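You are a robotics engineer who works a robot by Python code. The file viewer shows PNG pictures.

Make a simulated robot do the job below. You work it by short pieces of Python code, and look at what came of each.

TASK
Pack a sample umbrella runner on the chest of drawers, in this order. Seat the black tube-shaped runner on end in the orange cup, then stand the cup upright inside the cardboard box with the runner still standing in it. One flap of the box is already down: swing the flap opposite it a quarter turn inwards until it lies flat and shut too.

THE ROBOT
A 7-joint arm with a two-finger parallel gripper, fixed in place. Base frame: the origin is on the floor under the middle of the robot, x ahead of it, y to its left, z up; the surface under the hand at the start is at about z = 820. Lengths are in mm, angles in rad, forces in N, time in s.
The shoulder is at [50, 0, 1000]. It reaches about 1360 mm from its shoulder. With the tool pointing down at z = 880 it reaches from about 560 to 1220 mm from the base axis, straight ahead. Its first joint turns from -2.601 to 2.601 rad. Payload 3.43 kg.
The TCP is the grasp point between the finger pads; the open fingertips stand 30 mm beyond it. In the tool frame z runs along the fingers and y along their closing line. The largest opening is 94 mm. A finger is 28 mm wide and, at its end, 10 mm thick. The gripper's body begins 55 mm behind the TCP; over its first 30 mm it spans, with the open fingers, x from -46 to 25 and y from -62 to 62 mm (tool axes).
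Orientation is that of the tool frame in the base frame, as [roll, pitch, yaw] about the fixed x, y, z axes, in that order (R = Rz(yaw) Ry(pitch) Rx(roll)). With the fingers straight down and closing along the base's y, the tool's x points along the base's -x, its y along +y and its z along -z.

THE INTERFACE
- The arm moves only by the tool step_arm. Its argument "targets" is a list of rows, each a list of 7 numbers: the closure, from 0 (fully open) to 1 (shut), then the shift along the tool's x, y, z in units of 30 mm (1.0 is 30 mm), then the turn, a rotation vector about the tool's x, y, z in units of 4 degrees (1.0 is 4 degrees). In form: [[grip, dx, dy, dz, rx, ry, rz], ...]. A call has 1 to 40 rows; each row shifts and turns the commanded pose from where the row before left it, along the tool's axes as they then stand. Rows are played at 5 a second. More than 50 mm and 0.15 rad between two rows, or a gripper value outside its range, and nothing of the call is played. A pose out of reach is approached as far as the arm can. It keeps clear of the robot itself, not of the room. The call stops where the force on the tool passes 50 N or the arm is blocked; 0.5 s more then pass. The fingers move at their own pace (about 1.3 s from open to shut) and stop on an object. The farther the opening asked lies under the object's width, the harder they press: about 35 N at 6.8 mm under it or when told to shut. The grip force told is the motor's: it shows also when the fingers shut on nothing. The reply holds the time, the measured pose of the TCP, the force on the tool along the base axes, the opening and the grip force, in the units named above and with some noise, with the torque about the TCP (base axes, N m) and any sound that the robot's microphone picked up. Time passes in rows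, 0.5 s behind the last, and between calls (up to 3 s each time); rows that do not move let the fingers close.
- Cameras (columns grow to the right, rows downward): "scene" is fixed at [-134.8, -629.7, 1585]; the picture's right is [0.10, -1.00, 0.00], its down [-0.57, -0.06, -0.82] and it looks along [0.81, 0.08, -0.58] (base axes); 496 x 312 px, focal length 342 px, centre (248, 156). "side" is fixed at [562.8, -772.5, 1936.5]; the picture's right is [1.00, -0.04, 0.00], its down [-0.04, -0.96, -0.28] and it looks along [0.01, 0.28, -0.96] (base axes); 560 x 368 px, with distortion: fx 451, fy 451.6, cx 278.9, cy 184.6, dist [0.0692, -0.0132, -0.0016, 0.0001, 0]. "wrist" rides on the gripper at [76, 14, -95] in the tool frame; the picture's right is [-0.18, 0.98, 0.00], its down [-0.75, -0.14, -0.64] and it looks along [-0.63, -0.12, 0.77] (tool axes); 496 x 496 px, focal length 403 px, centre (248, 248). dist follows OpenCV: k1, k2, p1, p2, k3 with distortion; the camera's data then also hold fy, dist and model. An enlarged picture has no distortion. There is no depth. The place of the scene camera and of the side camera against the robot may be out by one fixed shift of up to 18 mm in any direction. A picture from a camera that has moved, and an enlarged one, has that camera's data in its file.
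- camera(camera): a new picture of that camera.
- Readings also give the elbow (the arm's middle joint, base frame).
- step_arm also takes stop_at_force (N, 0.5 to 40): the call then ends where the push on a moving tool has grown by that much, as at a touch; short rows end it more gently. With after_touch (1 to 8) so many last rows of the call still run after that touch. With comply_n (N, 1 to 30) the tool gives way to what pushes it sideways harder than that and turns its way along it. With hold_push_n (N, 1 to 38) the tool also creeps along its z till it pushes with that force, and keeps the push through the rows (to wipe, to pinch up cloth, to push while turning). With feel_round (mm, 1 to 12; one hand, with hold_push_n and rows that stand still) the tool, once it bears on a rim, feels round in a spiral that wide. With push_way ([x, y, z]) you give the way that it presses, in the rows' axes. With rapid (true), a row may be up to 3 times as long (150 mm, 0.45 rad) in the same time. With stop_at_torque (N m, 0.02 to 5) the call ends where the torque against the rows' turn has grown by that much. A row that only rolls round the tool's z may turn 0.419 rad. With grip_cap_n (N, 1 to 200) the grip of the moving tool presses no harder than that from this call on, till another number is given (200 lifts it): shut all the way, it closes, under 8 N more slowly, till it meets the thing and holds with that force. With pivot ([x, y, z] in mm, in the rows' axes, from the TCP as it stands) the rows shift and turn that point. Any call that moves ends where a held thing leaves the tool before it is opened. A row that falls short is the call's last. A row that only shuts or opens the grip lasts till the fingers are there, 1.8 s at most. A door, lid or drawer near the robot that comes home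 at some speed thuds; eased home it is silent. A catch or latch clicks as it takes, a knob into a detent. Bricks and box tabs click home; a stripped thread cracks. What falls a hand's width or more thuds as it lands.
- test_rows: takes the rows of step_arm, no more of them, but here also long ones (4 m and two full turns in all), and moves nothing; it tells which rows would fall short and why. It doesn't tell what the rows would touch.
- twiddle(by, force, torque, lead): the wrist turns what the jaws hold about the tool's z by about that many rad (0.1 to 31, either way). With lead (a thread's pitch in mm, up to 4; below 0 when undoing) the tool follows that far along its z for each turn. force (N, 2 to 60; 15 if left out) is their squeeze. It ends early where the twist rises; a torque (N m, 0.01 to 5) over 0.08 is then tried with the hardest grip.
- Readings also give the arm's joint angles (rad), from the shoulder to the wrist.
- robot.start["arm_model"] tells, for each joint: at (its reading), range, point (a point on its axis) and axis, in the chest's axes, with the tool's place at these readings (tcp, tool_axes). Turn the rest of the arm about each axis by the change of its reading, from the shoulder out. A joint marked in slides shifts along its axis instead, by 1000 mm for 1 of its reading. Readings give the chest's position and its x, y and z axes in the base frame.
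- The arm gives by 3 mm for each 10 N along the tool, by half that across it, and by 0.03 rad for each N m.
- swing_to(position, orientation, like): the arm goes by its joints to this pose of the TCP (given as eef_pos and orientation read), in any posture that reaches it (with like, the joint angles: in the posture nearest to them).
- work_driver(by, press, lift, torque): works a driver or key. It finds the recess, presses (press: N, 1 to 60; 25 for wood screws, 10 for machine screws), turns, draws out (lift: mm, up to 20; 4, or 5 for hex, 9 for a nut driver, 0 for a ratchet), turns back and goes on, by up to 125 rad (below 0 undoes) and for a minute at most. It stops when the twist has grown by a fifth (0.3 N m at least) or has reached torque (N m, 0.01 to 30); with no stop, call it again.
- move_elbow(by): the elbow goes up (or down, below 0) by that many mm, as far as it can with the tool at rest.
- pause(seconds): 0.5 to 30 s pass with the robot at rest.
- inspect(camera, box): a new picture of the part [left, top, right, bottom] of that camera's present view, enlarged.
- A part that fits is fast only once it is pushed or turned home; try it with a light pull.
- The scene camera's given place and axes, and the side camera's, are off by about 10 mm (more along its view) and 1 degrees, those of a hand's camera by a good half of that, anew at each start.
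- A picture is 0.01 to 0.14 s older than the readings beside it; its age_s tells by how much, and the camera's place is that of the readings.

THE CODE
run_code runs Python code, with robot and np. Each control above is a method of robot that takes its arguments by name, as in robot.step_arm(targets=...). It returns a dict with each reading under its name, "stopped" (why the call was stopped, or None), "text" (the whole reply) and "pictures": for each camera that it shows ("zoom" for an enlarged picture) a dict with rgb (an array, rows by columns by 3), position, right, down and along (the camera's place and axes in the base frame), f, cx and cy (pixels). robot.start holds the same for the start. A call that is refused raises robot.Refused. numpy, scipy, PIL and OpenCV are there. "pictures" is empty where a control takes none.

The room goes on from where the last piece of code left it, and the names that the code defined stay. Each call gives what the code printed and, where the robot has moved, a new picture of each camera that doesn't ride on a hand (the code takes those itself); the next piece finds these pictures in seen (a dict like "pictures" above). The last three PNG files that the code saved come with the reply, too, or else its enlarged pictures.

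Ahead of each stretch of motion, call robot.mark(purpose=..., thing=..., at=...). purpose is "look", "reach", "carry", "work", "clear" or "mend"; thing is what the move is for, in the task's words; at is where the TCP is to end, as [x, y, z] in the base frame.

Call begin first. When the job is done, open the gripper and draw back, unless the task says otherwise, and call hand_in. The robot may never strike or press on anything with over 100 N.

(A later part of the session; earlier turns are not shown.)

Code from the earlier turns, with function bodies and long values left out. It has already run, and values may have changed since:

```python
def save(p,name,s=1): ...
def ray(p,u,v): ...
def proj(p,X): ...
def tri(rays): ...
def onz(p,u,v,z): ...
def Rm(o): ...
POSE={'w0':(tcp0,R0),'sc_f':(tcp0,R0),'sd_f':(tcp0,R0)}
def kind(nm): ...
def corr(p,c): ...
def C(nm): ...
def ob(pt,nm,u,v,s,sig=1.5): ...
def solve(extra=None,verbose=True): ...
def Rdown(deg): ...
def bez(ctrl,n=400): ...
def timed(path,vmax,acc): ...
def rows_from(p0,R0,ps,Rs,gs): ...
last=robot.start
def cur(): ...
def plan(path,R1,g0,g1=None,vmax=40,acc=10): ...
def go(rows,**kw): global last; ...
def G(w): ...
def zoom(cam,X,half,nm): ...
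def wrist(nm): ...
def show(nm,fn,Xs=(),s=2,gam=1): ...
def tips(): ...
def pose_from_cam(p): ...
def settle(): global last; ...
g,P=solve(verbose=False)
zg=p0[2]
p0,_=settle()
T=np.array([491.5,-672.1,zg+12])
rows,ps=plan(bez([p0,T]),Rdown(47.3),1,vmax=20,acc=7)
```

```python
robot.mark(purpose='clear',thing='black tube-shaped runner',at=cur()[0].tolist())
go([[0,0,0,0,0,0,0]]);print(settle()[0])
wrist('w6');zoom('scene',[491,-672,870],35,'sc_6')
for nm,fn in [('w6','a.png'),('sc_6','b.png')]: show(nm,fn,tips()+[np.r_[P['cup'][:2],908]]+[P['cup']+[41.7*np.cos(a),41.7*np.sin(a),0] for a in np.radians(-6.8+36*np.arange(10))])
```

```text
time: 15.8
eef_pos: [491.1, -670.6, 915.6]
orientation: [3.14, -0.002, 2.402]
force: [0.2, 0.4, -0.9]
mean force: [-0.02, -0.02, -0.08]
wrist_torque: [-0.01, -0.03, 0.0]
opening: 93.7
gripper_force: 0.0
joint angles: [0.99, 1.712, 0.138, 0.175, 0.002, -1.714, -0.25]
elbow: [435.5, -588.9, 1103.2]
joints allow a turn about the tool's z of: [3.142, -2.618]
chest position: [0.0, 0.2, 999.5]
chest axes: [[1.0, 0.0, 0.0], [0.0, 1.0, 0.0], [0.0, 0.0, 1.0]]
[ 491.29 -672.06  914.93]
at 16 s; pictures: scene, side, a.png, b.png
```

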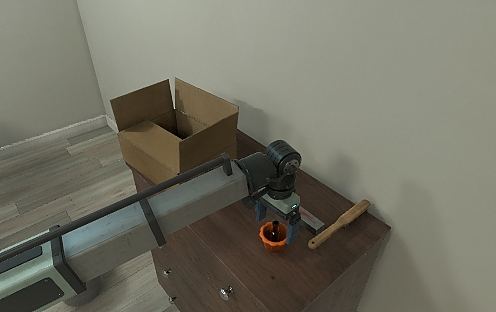

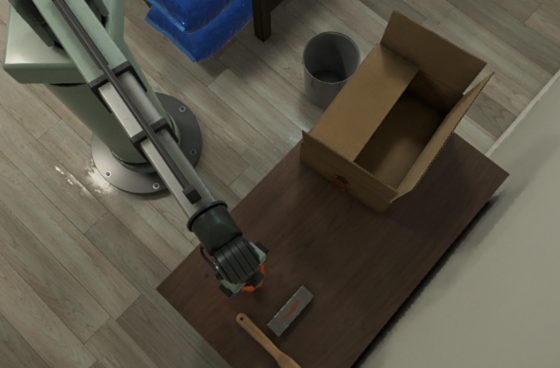

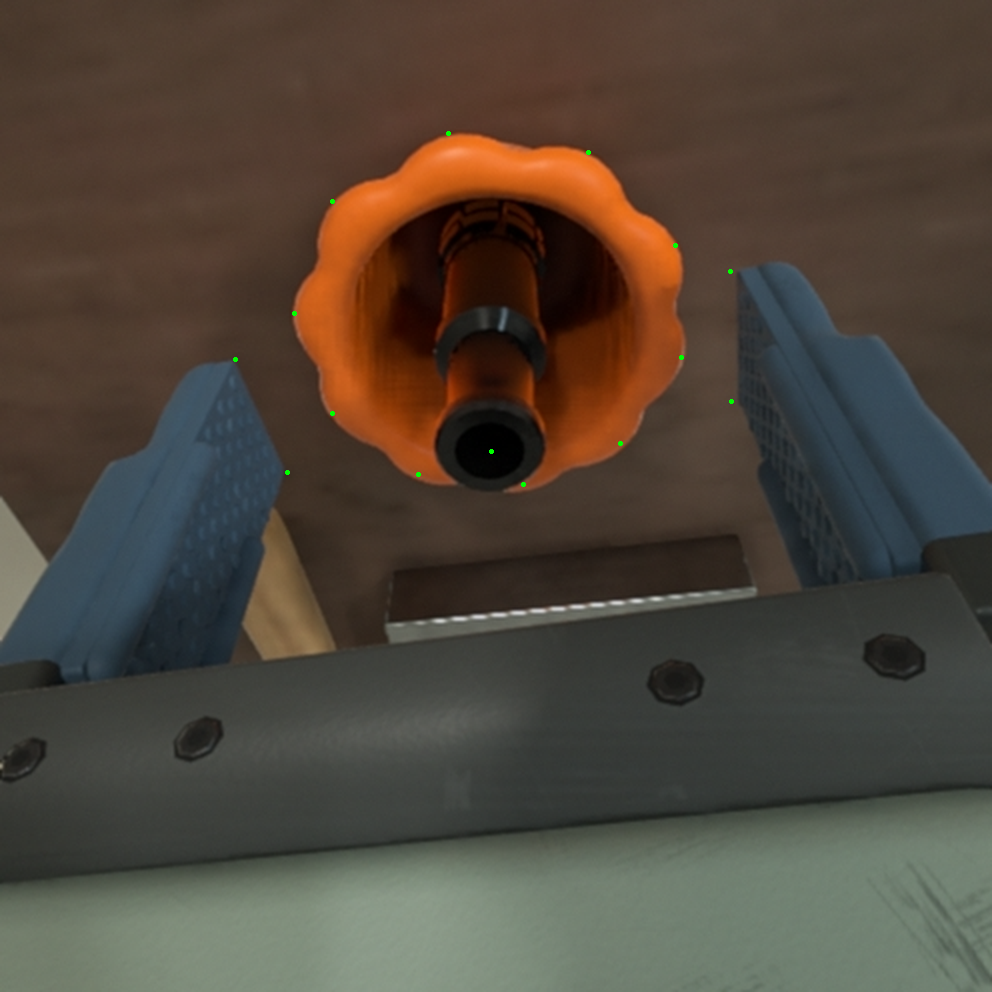

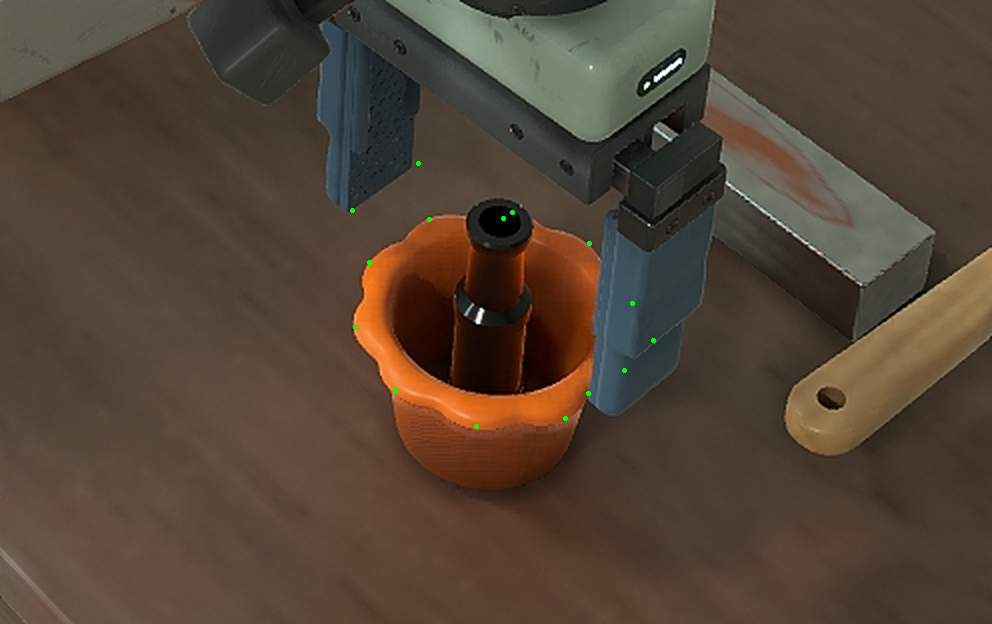

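```python
from scipy.interpolate import CubicSpline
ob('hole','w4',283,420,2,2);ob('hole','w5',235,551,2,2);ob('s1','w4',713,459,2,3);ob('s2','w4',715,529,2,3);ob('s4','w6',386,625,2,3);ob('s1','w6',756,588,2,3)
for k,a in [('T1',(354,15)),('T2',(400,47)),('T3',(516,131)),('T4',(566,168))]: ob(k,'sc_6',*a,2,1.5)
ob('Lfar','sd_box2',1162,285,2.5,2.5);ob('Dflap','sd_box2',729,10,2.5,2.5);ob('Cflap','sd_box2',1133,246,2.5,2.5);ob('Dflap','sc_box',286,168,2.5,2.5);ob('Cflap','sc_box',611,51,2.5,2.5)
g,P=solve(verbose=False)
O=np.r_[P['Btop'][:2],0];ang=52.5
U=np.array([np.cos(np.radians(ang)),np.sin(np.radians(ang)),0]);N=np.array([-U[1],U[0],0]);K=np.array([0,0,1.])
def b2w(u,n,z): return O+u*U+n*N+z*K
def w2b(X): return np.array([(X-O)@U,(X-O)@N,X[2]])
for k in ['Abot','Atop','Aflap','Bbot','Btop','Bflap','Ctop','Cflap','Dtop','Dflap','Mfar','Lnear','Lfar','cup','tc']: print(k,P[k],w2b(P[k]))
def tray(nm,u,v,s=2):
    o,d=ray(C(nm),u/s,v/s);p,R=POSE[nm];return R.T@(o-p),R.T@d
POSE['sd_1']=POSE['w1']
print('rear box corner',tri([tray('sd_f',901,200),tray('sd_1',592,576)]))
print('camera low corner',tri([tray('sc_f',322,203),tray('sc_1',335,170),tray('sc_6',267,105)]))
def spl(W):
    W=np.array(W);t=np.r_[0,np.cumsum(np.linalg.norm(np.diff(W,axis=0),axis=1))]
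    return lambda d0,d1: CubicSpline(t,W,bc_type=((1,np.array(d0,float)),(1,np.array(d1,float))))(np.linspace(0,t[-1],600))
p0,_=settle()
def carrypath(p0,zt): return spl([p0,b2w(-225,125,1070),b2w(-65,72,zt-2),b2w(35,65,zt-1),b2w(145,63,1025)])([0,0,1],[0,0,-1])
for zt in (1145,1140,1135):
    rows,ps=plan(carrypath(p0,zt),Rdown(ang),0,vmax=30,acc=5)
    print(zt,len(rows),robot.test_rows(targets=rows)['text'])
print(np.array([w2b(p) for p in ps]))
```

```text
Abot [ 628.26 -387.59  818.66] [ -0.32 242.96 818.66]
Atop [ 627.86 -387.71  934.98] [ -0.67 243.2  934.98]
Aflap [ 622.4  -403.33 1052.33] [ -16.38  238.03 1052.33]
Bbot [ 823.01 -536.65  818.39] [ -0.03  -2.29 818.39]
Btop [ 821.22 -535.24  934.38] [  0.     0.   934.38]
Bflap [ 805.36 -543.91 1051.55] [ -16.54    7.3  1051.55]
Ctop [1015.21 -280.3   934.68] [320.35   1.29 934.68]
Cflap [1019.57 -269.76 1052.79] [ 331.37    4.25 1052.79]
Dtop [ 827.59 -134.1   935.54] [322.13 239.14 935.54]
Dflap [ 838.99 -127.52 1051.5 ] [ 334.29  234.1  1051.5 ]
Mfar [ 919.17 -209.94  936.88] [317.7  120.32 936.88]
Lnear [ 830.86 -541.08 1056.24] [   1.24  -11.21 1056.24]
Lfar [1028.29 -292.42 1056.69] [ 318.7   -16.47 1056.69]
cup [ 491.46 -672.17  867.79] [-309.37  178.25  867.79]
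tc [1151.24 -446.4   817.83] [ 271.39 -207.75  817.83]
rear box corner (array([-43.87, -14.68, -93.45]), [0.4, 0.4])
camera low corner (array([ 91.35,   7.1 , -96.4 ]), [0.9, 1.3, 0.5])
1145 28 every row is in reach
1140 28 every row is in reach
1135 28 every row is in reach
[[-309.36  178.44  917.81]
 [-309.03  178.18  925.49]
 [-307.68  177.16  937.86]
 [-304.3   174.64  954.63]
 [-297.68  169.85  975.15]
 [-286.74  162.23  998.5 ]
 [-272.18  152.57 1021.42]
 [-255.2   142.   1042.17]
 [-236.15  131.   1060.79]
 [-215.19  120.01 1077.24]
 [-192.46  109.4  1091.44]
 [-168.21   99.46 1103.45]
 [-142.71   90.47 1113.43]
 [-116.19   82.65 1121.61]
 [ -88.89   76.23 1128.27]
 [ -60.99   71.42 1133.71]
 [ -32.63   68.26 1137.78]
 [  -3.9    66.37 1139.09]
 [  24.74   65.29 1136.25]
 [  52.47   64.57 1128.52]
 [  78.58   64.02 1116.37]
 [ 102.45   63.59 1100.26]
 [ 121.78   63.3  1081.59]
 [ 134.44   63.13 1063.51]
 [ 141.36   63.04 1047.68]
 [ 144.21   63.01 1035.53]
 [ 144.94   63.   1027.88]
 [ 145.     63.   1025.  ]]
at 16 s; pictures: scene, side
```

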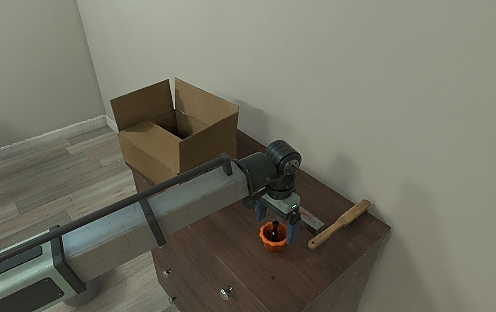

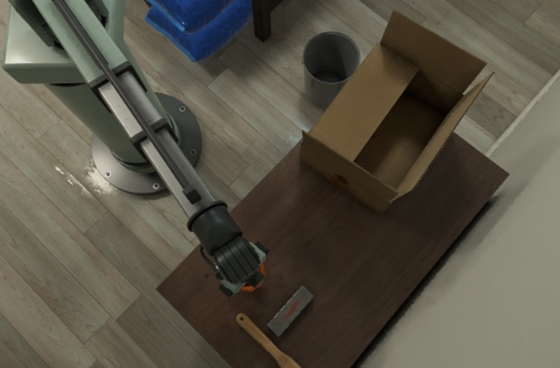

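```python
p0,R_=settle()
T=np.array([491.4,-672.0,881.5])
robot.mark(purpose='reach',thing='orange cup',at=T.tolist())
rows,ps=plan(bez([p0,T]),Rdown(47.2),0,vmax=14,acc=6)
go(rows);print(settle()[0])
d=cur()[1].T@(P['cup']-cur()[0]);print('cup in tool',d)
if last['stopped'] is None and abs(d[1])<2.5 and abs(d[0])<3.5:
    go([[1,0,0,0,0,0,0]],grip_cap_n=18);print(settle()[0])
wrist('w7');zoom('scene',[491,-672,870],35,'sc_7')
for nm,fn in [('w7','a.png'),('sc_7','b.png')]: show(nm,fn,[np.r_[P['cup'][:2],908]]+[P['cup']+[41.7*np.cos(a),41.7*np.sin(a),0] for a in np.radians(-6.8+36*np.arange(10))])
```

```text
time: 17.1
eef_pos: [490.5, -671.0, 881.8]
orientation: [3.141, -0.003, 2.393]
force: [0.0, -0.3, -0.1]
wrist_torque: [0.0, 0.02, -0.01]
opening: 93.7
gripper_force: 0.1
joint angles: [0.99, 1.672, 0.136, 0.173, 0.002, -1.674, -0.241]
elbow: [432.8, -589.8, 1069.3]
joints allow a turn about the tool's z of: [3.142, -2.618]
chest position: [0.0, 0.2, 999.5]
chest axes: [[1.0, 0.0, 0.0], [0.0, 1.0, 0.0], [0.0, 0.0, 1.0]]
[ 490.86 -672.84  882.16]
cup in tool [-0.    0.9  14.37]
time: 18.3
eef_pos: [490.5, -671.0, 881.8]
orientation: [3.141, -0.003, 2.393]
force: [0.2, -0.3, 0.1]
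mean force: [0.04, 0.07, 0.16]
wrist_torque: [0.0, -0.05, 0.02]
opening: 82.7
gripper_force: 16.6
joint angles: [0.99, 1.672, 0.136, 0.173, 0.0, -1.674, -0.243]
elbow: [432.8, -589.8, 1069.3]
joints allow a turn about the tool's z of: [3.142, -2.618]
chest position: [0.0, 0.2, 999.5]
chest axes: [[1.0, 0.0, 0.0], [0.0, 1.0, 0.0], [0.0, 0.0, 1.0]]
[ 490.86 -672.86  882.18]
at 18 s; pictures: scene, side, a.png, b.png
```

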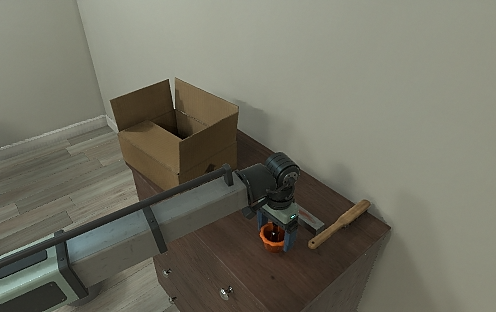

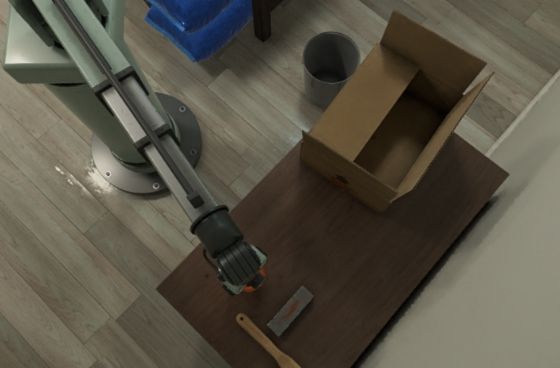

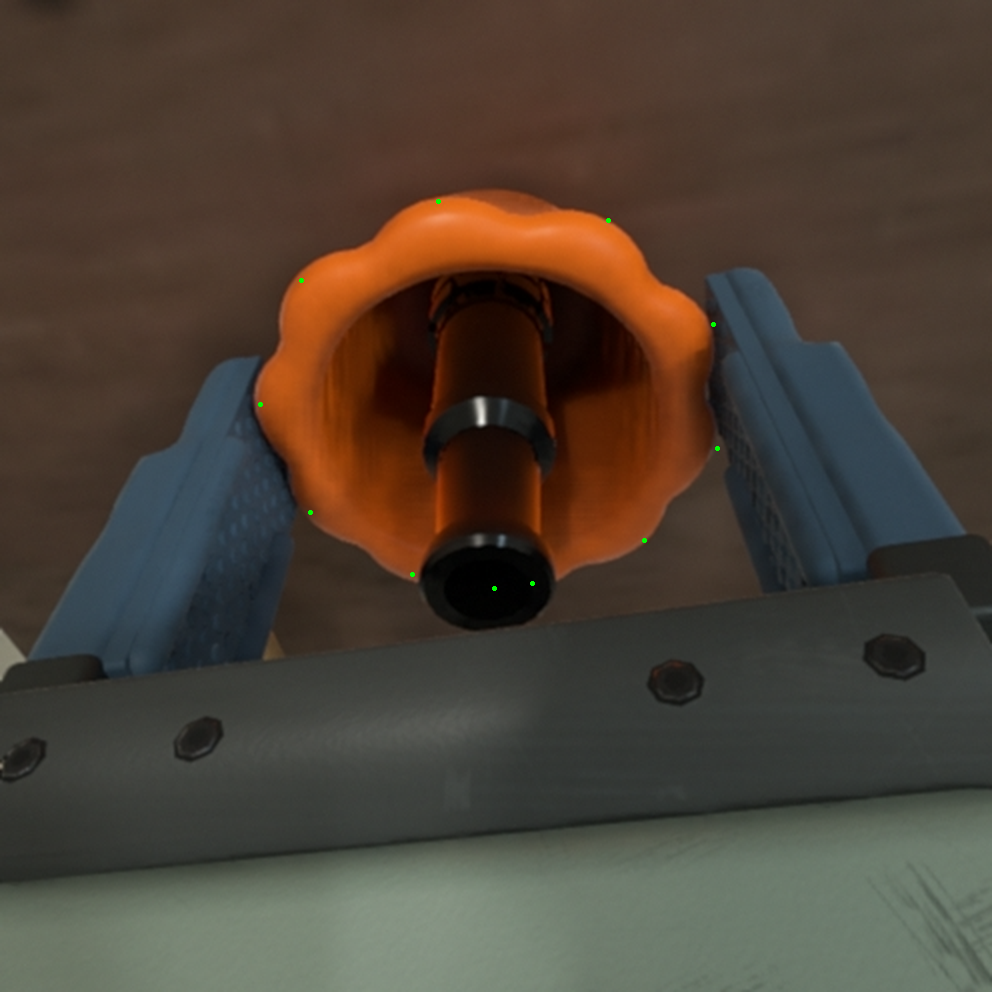

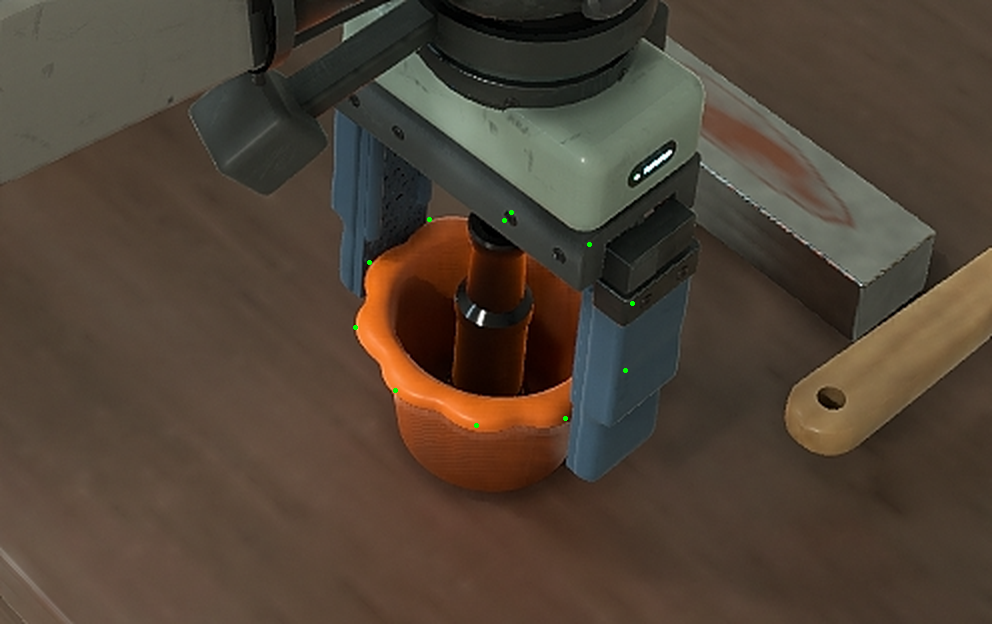

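```python
p0,_=settle();zc=p0[2]
path=spl([p0,b2w(-235,130,1065),b2w(-68,73,1143),b2w(35,65,1144),b2w(145,63,1025)])([0,0,1],[0,0,-1])
rows,ps=plan(path,Rdown(ang),1,vmax=27,acc=4)
t=robot.test_rows(targets=rows)['text'];print(len(rows),t)
print(np.array([w2b(p) for p in ps]))
if t.startswith('every row'):
    robot.mark(purpose='carry',thing='orange cup with the runner',at=b2w(145,63,zc+4).tolist())
    go(rows);print(w2b(settle()[0]))
    wrist('w8');zoom('scene',b2w(145,63,1020),60,'sc_8');zoom('side',b2w(145,63,1000),80,'sd_8')
    E=[b2w(u,n,z) for u in range(0,321,20) for n,z in [(120.3,937),(2,935),(-12-4*u/320,1056.5)]]
    for nm,fn in [('w8','a.png'),('sc_8','b.png'),('sd_8','c.png')]: show(nm,fn,E)
```

```text
32 every row is in reach
[[-310.28  178.3   884.56]
 [-310.13  178.18  890.91]
 [-309.55  177.7   901.2 ]
 [-308.05  176.51  915.36]
 [-305.01  174.16  933.21]
 [-299.74  170.21  954.43]
 [-291.45  164.27  978.55]
 [-280.79  157.03 1002.03]
 [-268.06  148.89 1024.14]
 [-253.31  140.08 1044.69]
 [-236.57  130.83 1063.44]
 [-217.89  121.38 1080.15]
 [-197.49  112.01 1094.75]
 [-175.64  102.98 1107.34]
 [-152.59   94.53 1118.06]
 [-128.56   86.87 1127.09]
 [-103.73   80.22 1134.62]
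 [ -78.25   74.77 1140.85]
 [ -52.25   70.74 1145.91]
 [ -25.81   68.02 1149.21]
 [   0.9    66.3  1149.58]
 [  27.4    65.24 1145.93]
 [  52.87   64.51 1137.76]
 [  76.72   63.97 1125.61]
 [  98.49   63.58 1110.04]
 [ 117.17   63.3  1091.71]
 [ 130.27   63.14 1073.79]
 [ 138.47   63.06 1057.49]
 [ 142.78   63.02 1043.88]
 [ 144.52   63.   1033.72]
 [ 144.96   63.   1027.38]
 [ 145.     63.   1025.  ]]
time: 25.0
eef_pos: [858.8, -378.6, 1022.5]
orientation: [3.137, 0.003, 2.486]
force: [-0.1, -0.1, -0.7]
wrist_torque: [-0.04, -0.02, 0.01]
opening: 82.7
gripper_force: 16.5
joint angles: [0.44, 1.815, 0.194, 0.225, 0.002, -1.81, 0.216]
elbow: [769.8, -338.5, 1200.4]
joints allow a turn about the tool's z of: [2.793, -3.142]
chest position: [0.0, 0.2, 999.5]
chest axes: [[1.0, 0.0, 0.0], [0.0, 1.0, 0.0], [0.0, 0.0, 1.0]]
[ 146.45   65.73 1021.91]
at 25 s; pictures: scene, side, a.png, b.png, c.png
```

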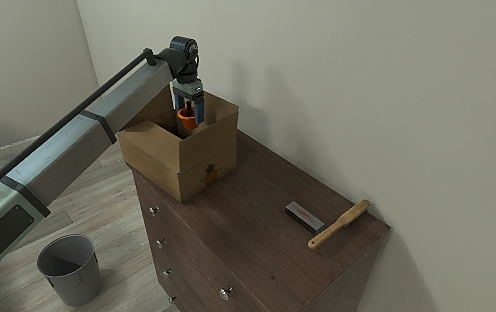

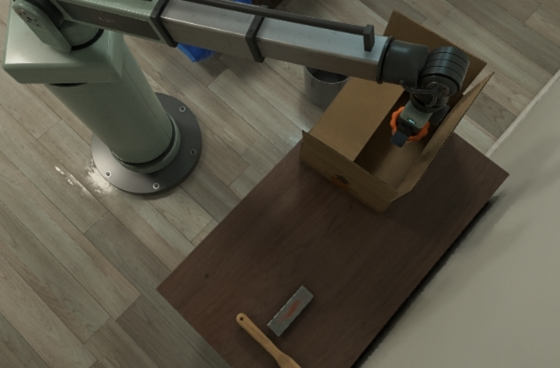

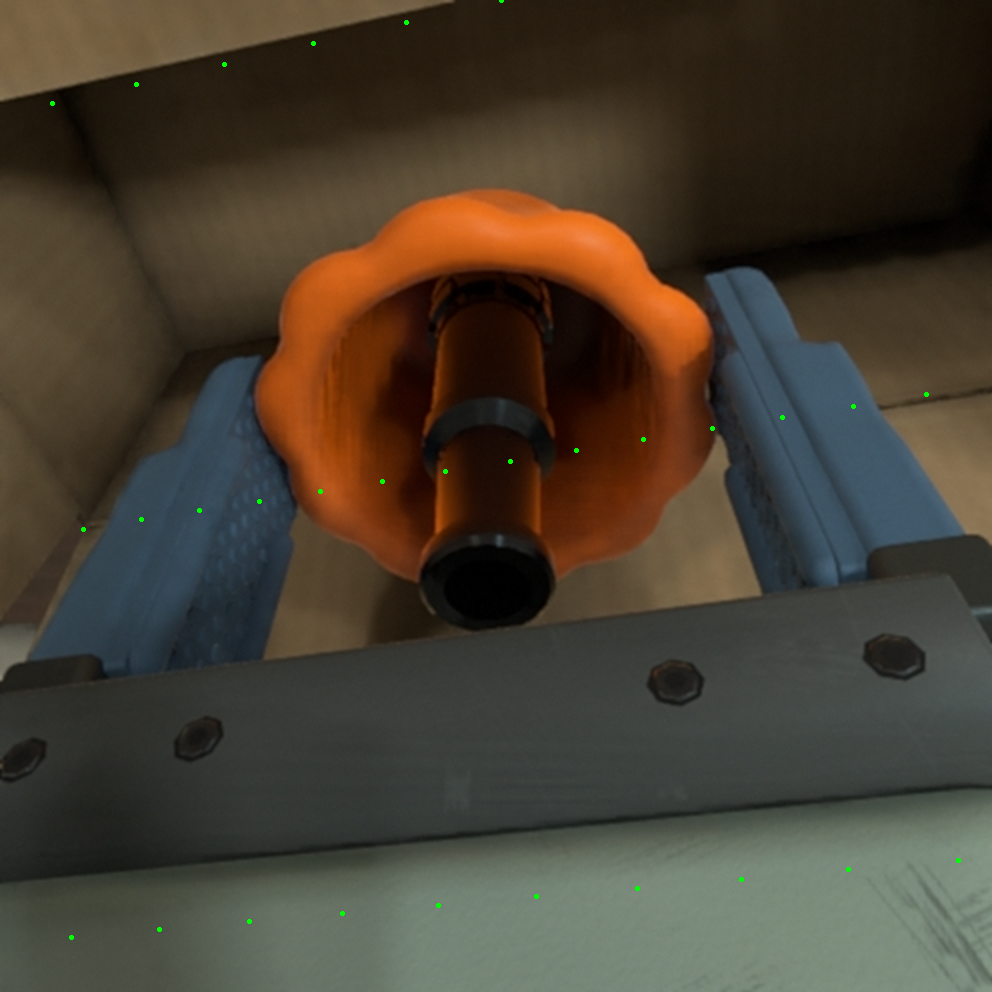

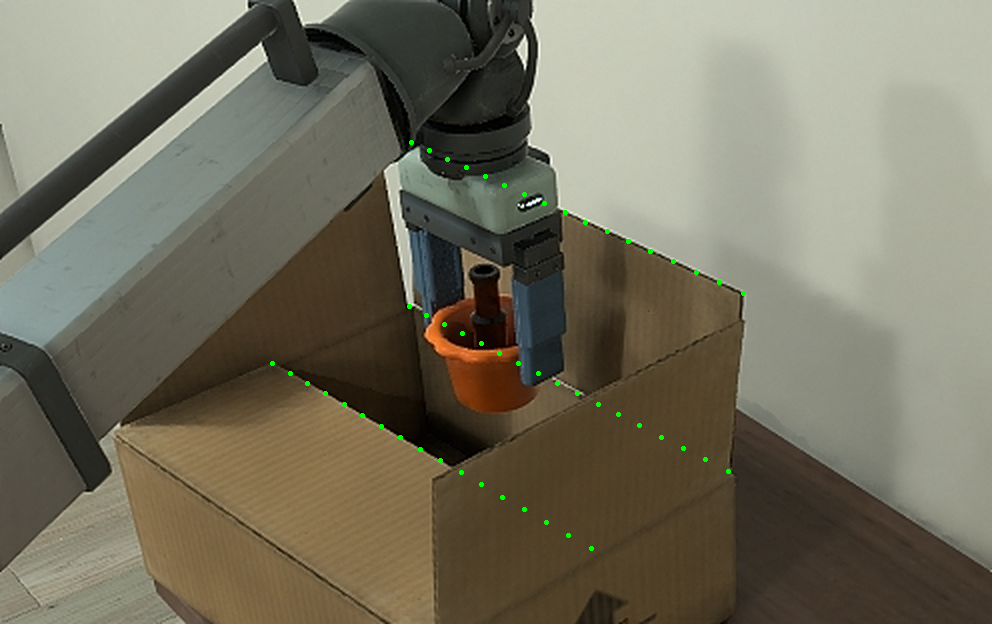

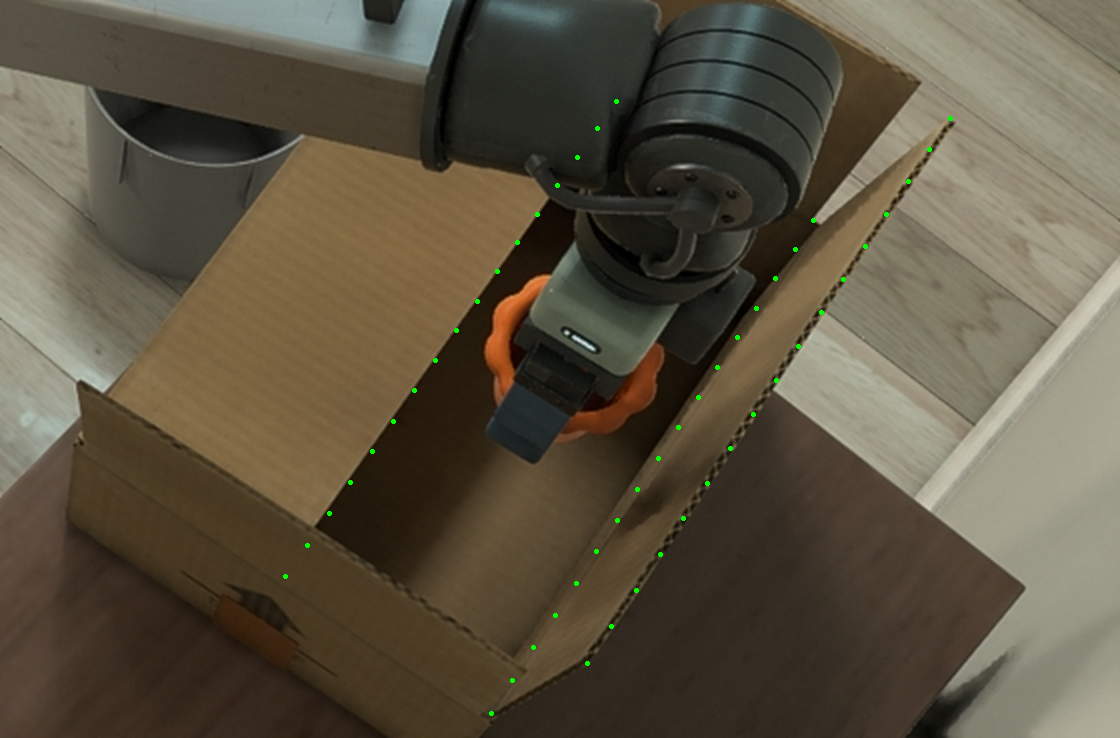

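```python
p0,_=settle()
T=b2w(146.4,64.5,zc+17)
rows,ps=plan(bez([p0,T]),Rdown(ang),1,vmax=22,acc=5)
go(rows);print(w2b(settle()[0]))
if last['stopped'] is None and np.linalg.norm(last['force'])<3:
    go([[1,0,0,1.5/30,0,0,0]]*13,stop_at_force=2.5);print(w2b(settle()[0]),zc)
wrist('w9');zoom('scene',b2w(145,63,980),60,'sc_9');zoom('side',b2w(145,63,950),80,'sd_9')
for nm,fn in [('w9','a.png'),('sc_9','b.png'),('sd_9','c.png')]: show(nm,fn,E if nm!='w9' else [],gam=.8)
```

```text
time: 27.4
eef_pos: [858.5, -380.6, 898.6]
orientation: [-3.138, 0.0, 2.488]
force: [-0.3, 0.4, -0.3]
wrist_torque: [-0.02, -0.01, -0.01]
opening: 82.7
gripper_force: 16.7
joint angles: [0.438, 1.681, 0.185, 0.215, -0.002, -1.684, 0.215]
elbow: [769.2, -339.3, 1088.8]
joints allow a turn about the tool's z of: [2.793, -3.142]
chest position: [0.0, 0.2, 999.5]
chest axes: [[1.0, 0.0, 0.0], [0.0, 1.0, 0.0], [0.0, 0.0, 1.0]]
[145.6   63.51 898.32]
time: 30.1
eef_pos: [857.8, -379.9, 887.5]
orientation: [-3.14, 0.0, 2.488]
force: [-0.1, -0.4, 1.3]
wrist_torque: [0.02, 0.0, 0.01]
opening: 82.7
gripper_force: 16.0
joint angles: [0.438, 1.669, 0.183, 0.213, -0.002, -1.672, 0.216]
elbow: [769.1, -336.1, 1076.2]
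joints allow a turn about the tool's z of: [2.793, -3.142]
chest position: [0.0, 0.2, 999.5]
chest axes: [[1.0, 0.0, 0.0], [0.0, 1.0, 0.0], [0.0, 0.0, 1.0]]
stopped in row 11: the force on the tool changed by as much as was asked; the commanded pose now lies on the row's line, as far along as the tool got
[144.55  64.14 887.32] 882.1780582570566
at 30 s; pictures: scene, side, a.png, b.png, c.png
```

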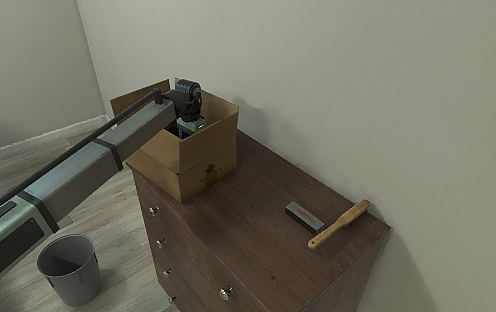

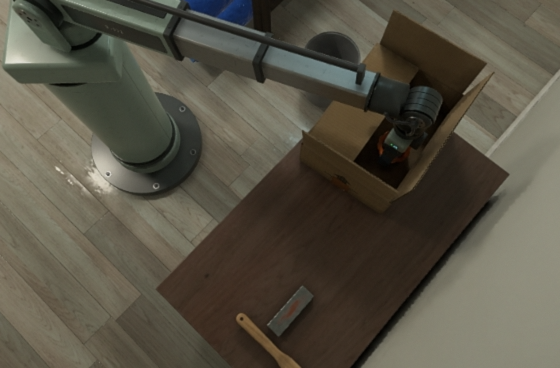

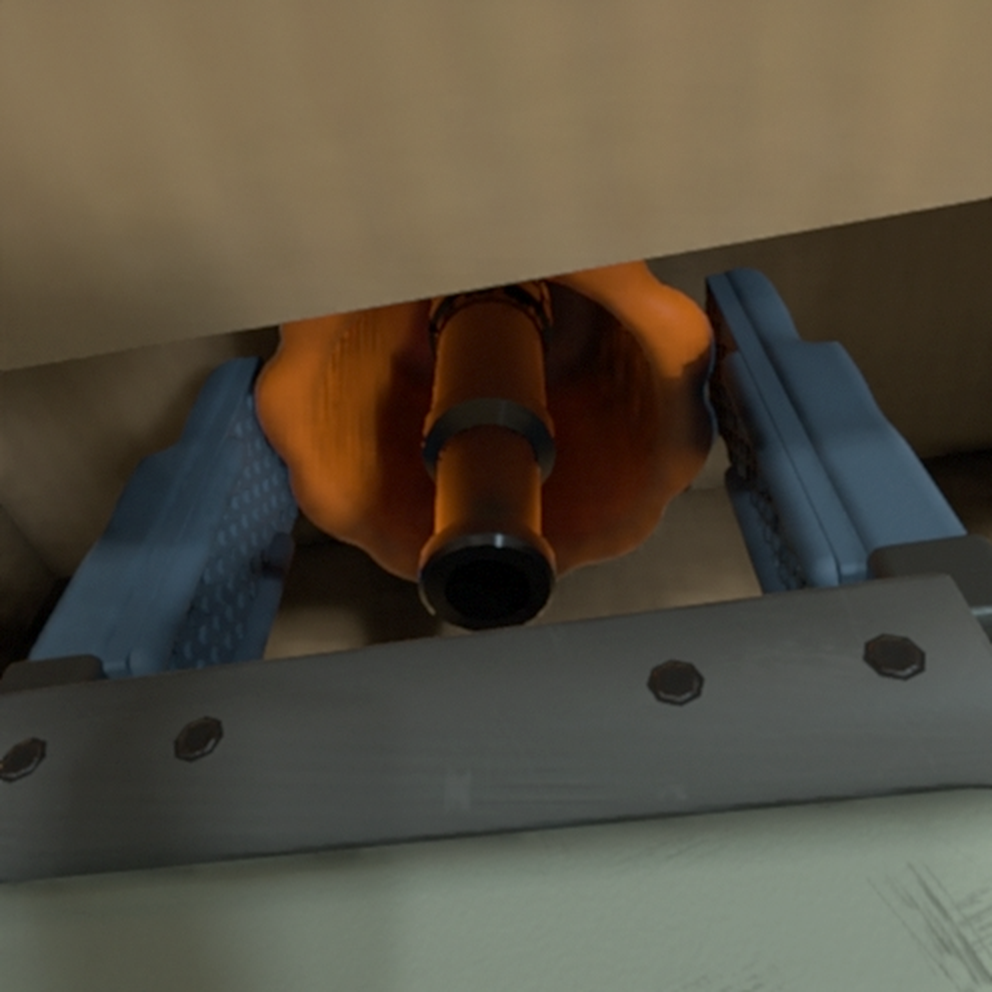

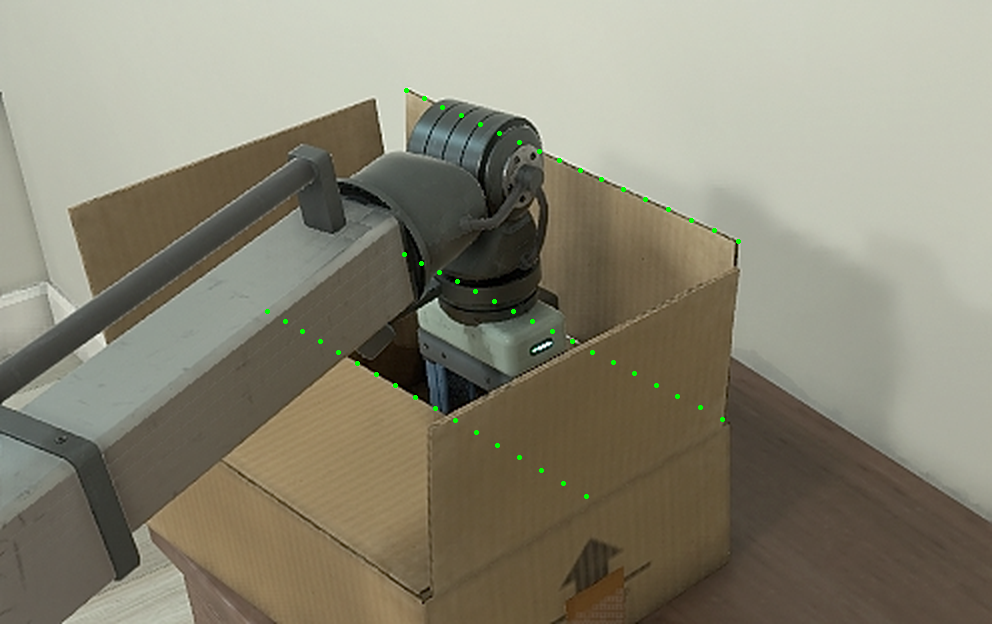

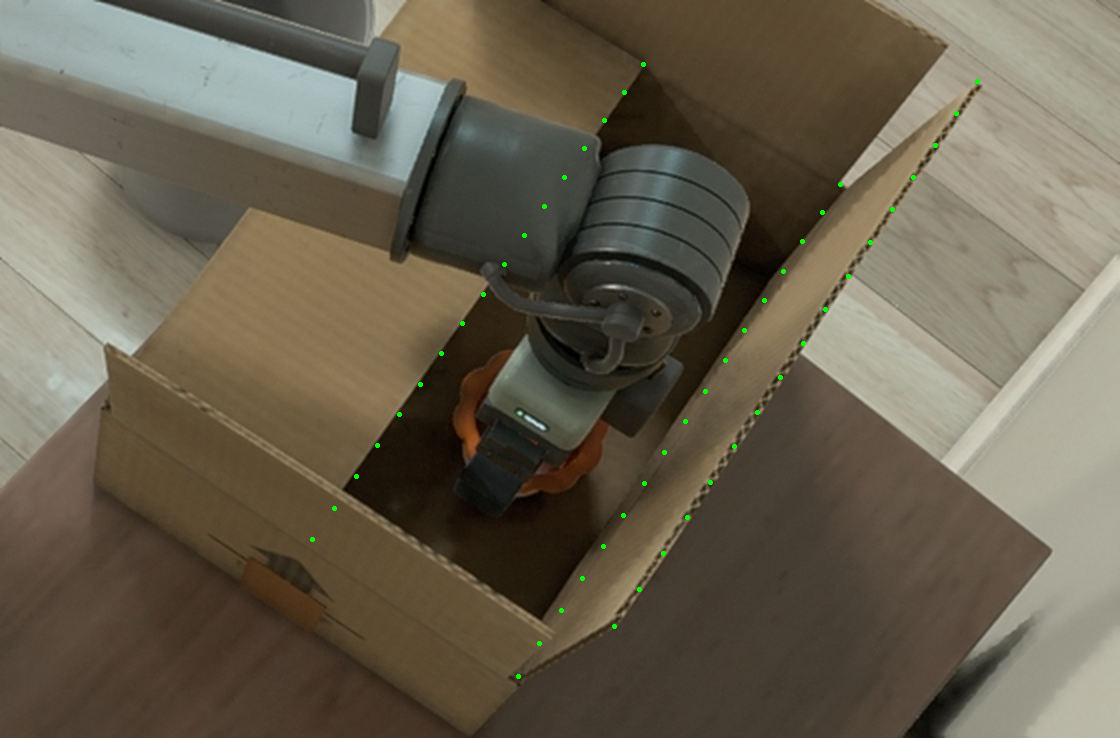

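```python
p0,_=settle();b0=w2b(p0)
robot.mark(purpose='clear',thing='orange cup with the runner',at=b2w(b0[0],b0[1],975).tolist())
path=spl([p0,b2w(b0[0],b0[1],945),b2w(147,61,1010),b2w(151,41,1083),b2w(157,-12,1117),b2w(160,-47,1060)])([0,0,1],[0,0,-1])
rows,ps=plan(path,Rdown(ang),0,vmax=26,acc=6)
t=robot.test_rows(targets=rows)['text'];print(len(rows),t)
print(np.array([w2b(p) for p in ps]))
go([[0,0,0,0,0,0,0]]);print(w2b(settle()[0]))
wrist('w10');show('w10','a.png',gam=.8)
```

```text
18 every row is in reach
[[ 144.54   64.15  890.69]
 [ 144.51   64.18  899.66]
 [ 144.44   64.25  914.24]
 [ 144.43   64.26  934.43]
 [ 144.87   63.82  958.72]
 [ 145.78   62.78  982.98]
 [ 146.87   61.21 1007.2 ]
 [ 147.93   58.88 1031.36]
 [ 149.07   53.94 1055.1 ]
 [ 150.54   44.46 1077.37]
 [ 152.37   30.14 1096.85]
 [ 154.53   11.49 1112.14]
 [ 156.96  -11.63 1117.08]
 [ 158.74  -31.13 1103.48]
 [ 159.57  -41.27 1086.12]
 [ 159.9   -45.64 1072.24]
 [ 159.99  -46.89 1063.36]
 [ 160.    -47.   1060.  ]]
time: 30.9
eef_pos: [857.8, -379.9, 887.5]
orientation: [-3.14, 0.0, 2.488]
force: [-1.0, 0.3, -0.2]
mean force: [0.32, -0.27, 0.24]
wrist_torque: [-0.01, 0.01, -0.01]
opening: 93.9
gripper_force: 0.1
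joint angles: [0.438, 1.669, 0.183, 0.213, -0.002, -1.672, 0.216]
elbow: [769.1, -336.1, 1076.2]
joints allow a turn about the tool's z of: [2.793, -3.142]
chest position: [0.0, 0.2, 999.5]
chest axes: [[1.0, 0.0, 0.0], [0.0, 1.0, 0.0], [0.0, 0.0, 1.0]]
[144.62  64.2  887.33]
at 31 s; pictures: scene, side, a.png
```

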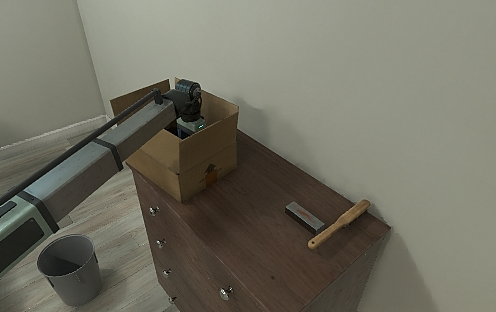

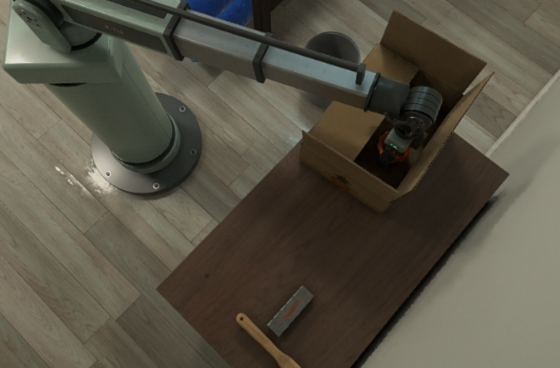

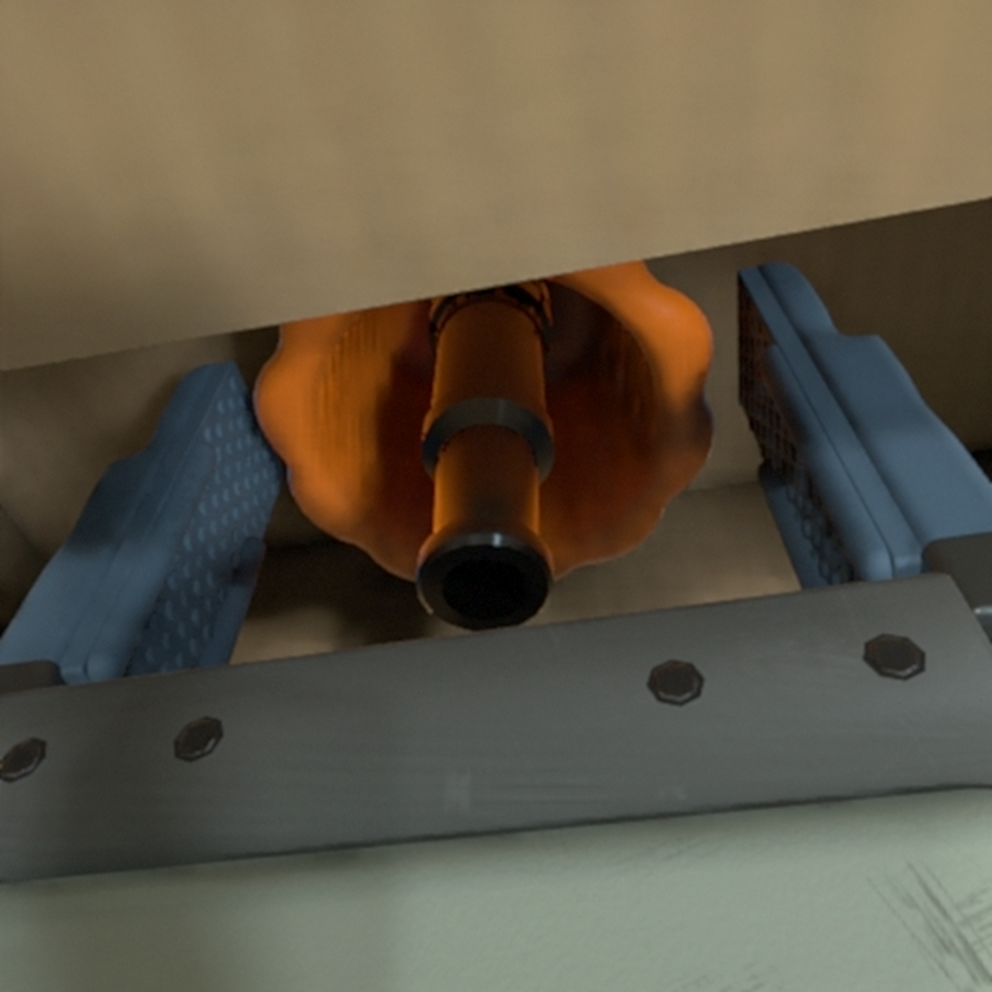

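```python
p0,_=settle();b0=w2b(p0)
rows,ps=plan(bez([p0,b2w(b0[0],b0[1],975)]),Rdown(ang),0,vmax=26,acc=8)
go(rows);print(w2b(settle()[0]))
wrist('w11');show('w11','a.png',gam=.8)
if last['stopped'] is None:
    p0,_=settle()
    T=b2w(160,-48,1060)
    robot.mark(purpose='reach',thing='box flap opposite the shut one',at=T.tolist())
    path=spl([p0,b2w(146,61,1025),b2w(151,40,1088),b2w(157,-14,1120),T])([0,0,1],[0,0,-1])
    rows,ps=plan(path,Rdown(ang),0,vmax=26,acc=7)
    t=robot.test_rows(targets=rows)['text'];print(len(rows),t)
    if t.startswith('every'):
        go(rows);print(w2b(settle()[0]))
zoom('scene',b2w(160,63,980),60,'sc_12');zoom('side',b2w(160,63,950),80,'sd_12')
for nm,fn in [('sc_12','b.png'),('sd_12','c.png')]: show(nm,fn,E+tips(),gam=.8)
```

```text
time: 32.6
eef_pos: [859.7, -380.8, 973.8]
orientation: [-3.14, 0.0, 2.488]
force: [1.4, 0.4, 1.6]
wrist_torque: [-0.03, -0.02, 0.01]
opening: 93.9
gripper_force: 0.1
joint angles: [0.438, 1.763, 0.192, 0.22, -0.002, -1.766, 0.216]
elbow: [770.7, -336.1, 1156.1]
joints allow a turn about the tool's z of: [2.793, -3.142]
chest position: [0.0, 0.2, 999.5]
chest axes: [[1.0, 0.0, 0.0], [0.0, 1.0, 0.0], [0.0, 0.0, 1.0]]
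[145.16  62.9  974.35]
14 every row is in reach
time: 35.7
eef_pos: [957.0, -435.7, 1061.3]
orientation: [3.137, -0.005, 2.492]
force: [-0.4, 0.7, 0.1]
wrist_torque: [-0.01, -0.04, 0.0]
opening: 93.9
gripper_force: 0.0
joint angles: [0.449, 1.824, 0.257, 0.283, 0.007, -1.827, 0.202]
elbow: [870.7, -396.0, 1234.1]
joints allow a turn about the tool's z of: [2.793, -3.142]
chest position: [0.0, 0.2, 999.5]
chest axes: [[1.0, 0.0, 0.0], [0.0, 1.0, 0.0], [0.0, 0.0, 1.0]]
[ 162.49  -46.73 1060.17]
at 36 s; pictures: scene, side, a.png, b.png, c.png
```

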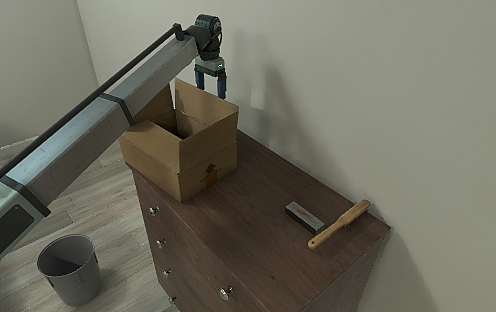

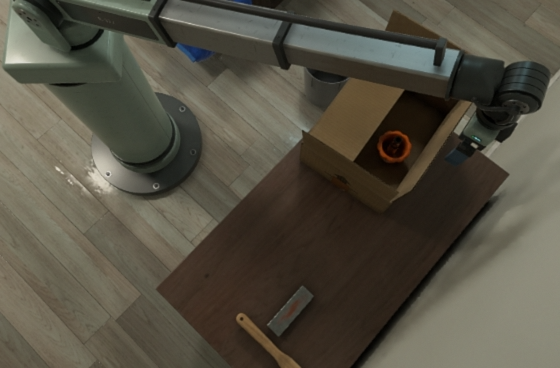

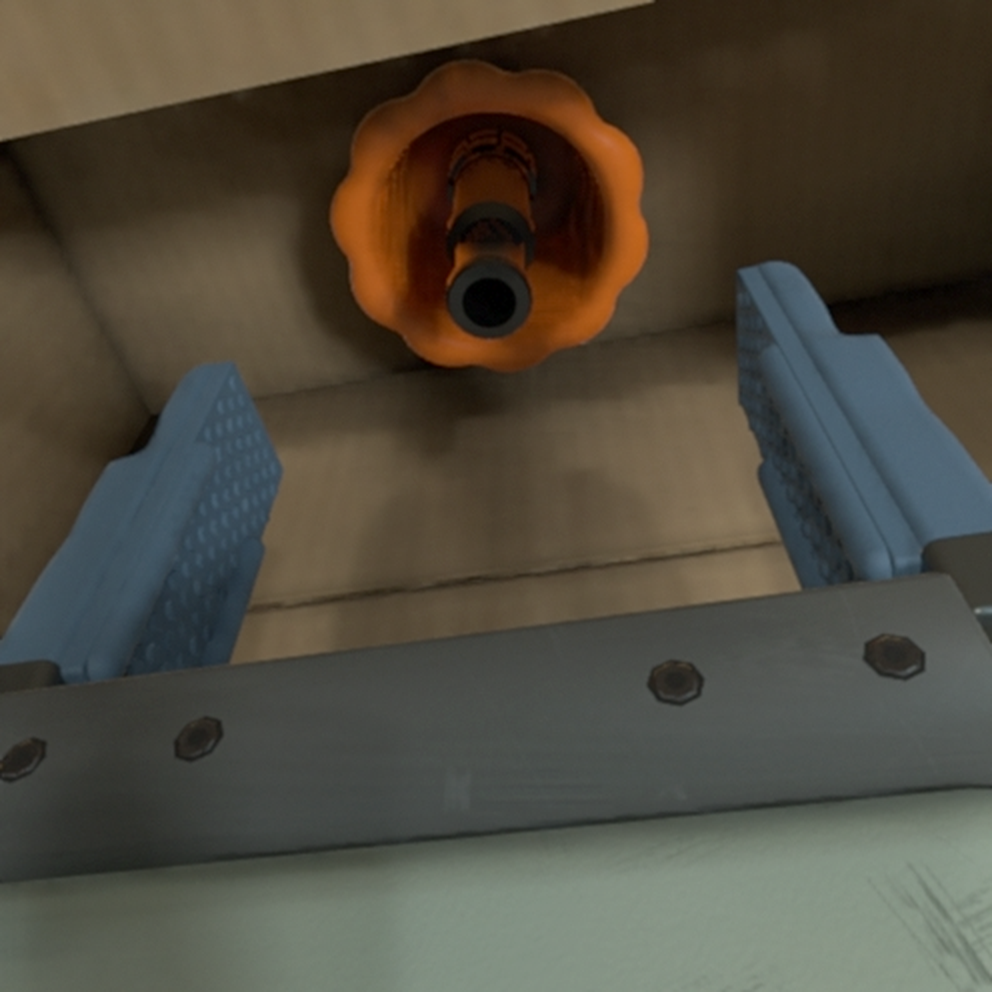

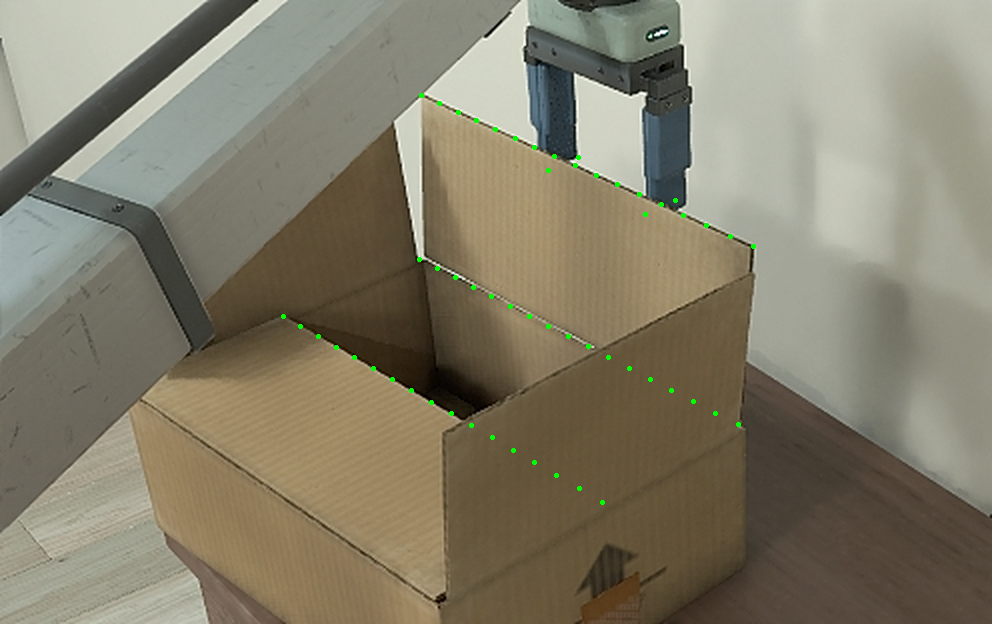

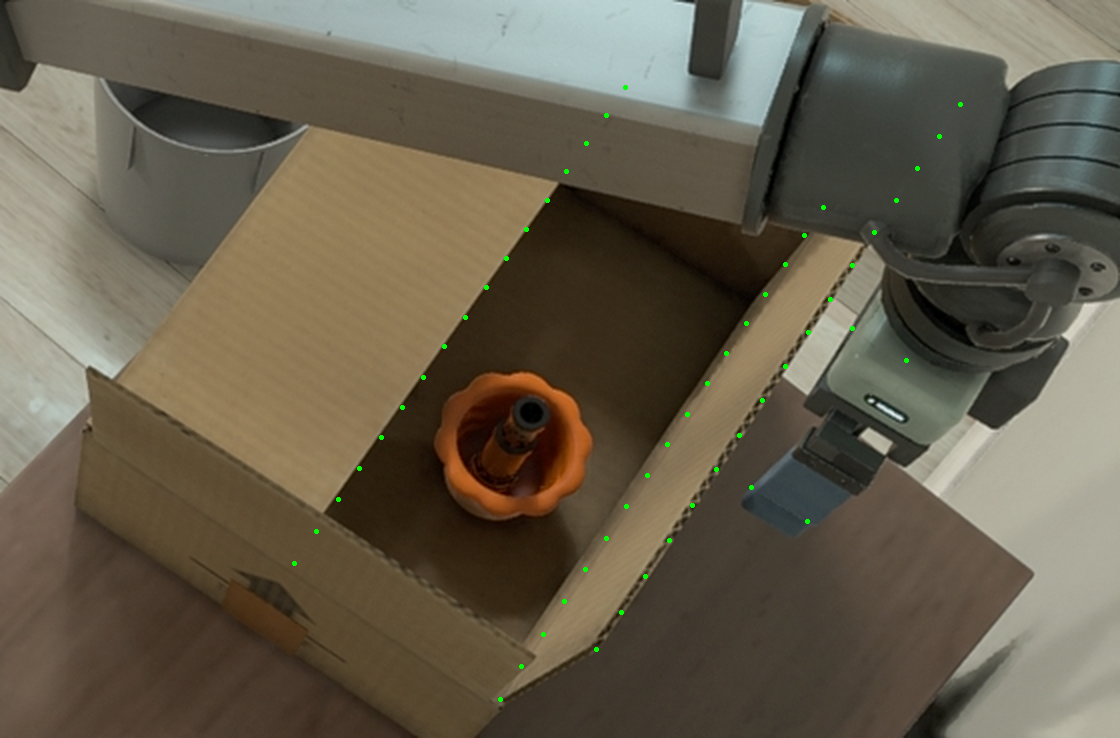

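```python
def arc(th,rho=98,u=161):
    t=np.radians(th);n=1+rho*np.sin(t)-2*np.cos(t);z=935+rho*np.cos(t)+2*np.sin(t)
    return b2w(u,n-14,z+30)
p0,_=settle()
robot.mark(purpose='work',thing='box flap opposite the shut one',at=arc(90).tolist())
path=np.array([p0]+[arc(t) for t in np.linspace(-10,40,60)])
rows,ps=plan(path,Rdown(ang),0,vmax=11,acc=5)
go(rows);print(w2b(settle()[0]),w2b(ps[-1]))
zoom('scene',b2w(160,90,950),60,'sc_13');zoom('side',b2w(160,63,950),80,'sd_13')
E2=[P[k] for k in ['Abot','Bbot','Atop','Btop','Ctop','Dtop','Mfar','Aflap','Bflap','Cflap','Dflap']]
def edge(th): return [b2w(u,1+122*np.sin(np.radians(th)),935+122*np.cos(np.radians(th))) for u in range(0,321,20)]
for nm,fn in [('sc_13','b.png'),('sd_13','c.png')]: show(nm,fn,E2+edge(40),gam=.8)
```

```text
time: 38.5
eef_pos: [880.4, -375.6, 1041.4]
orientation: [-3.14, 0.003, 2.493]
force: [-0.1, 0.3, -0.8]
wrist_torque: [0.02, 0.0, -0.01]
opening: 93.9
gripper_force: 0.0
joint angles: [0.426, 1.831, 0.208, 0.234, -0.002, -1.829, 0.223]
elbow: [792.1, -336.5, 1215.9]
joints allow a turn about the tool's z of: [2.793, -3.142]
chest position: [0.0, 0.2, 999.5]
chest axes: [[1.0, 0.0, 0.0], [0.0, 1.0, 0.0], [0.0, 0.0, 1.0]]
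[ 160.09   48.66 1041.46] [ 161.     48.46 1041.36]
at 39 s; pictures: scene, side, b.png, c.png
```

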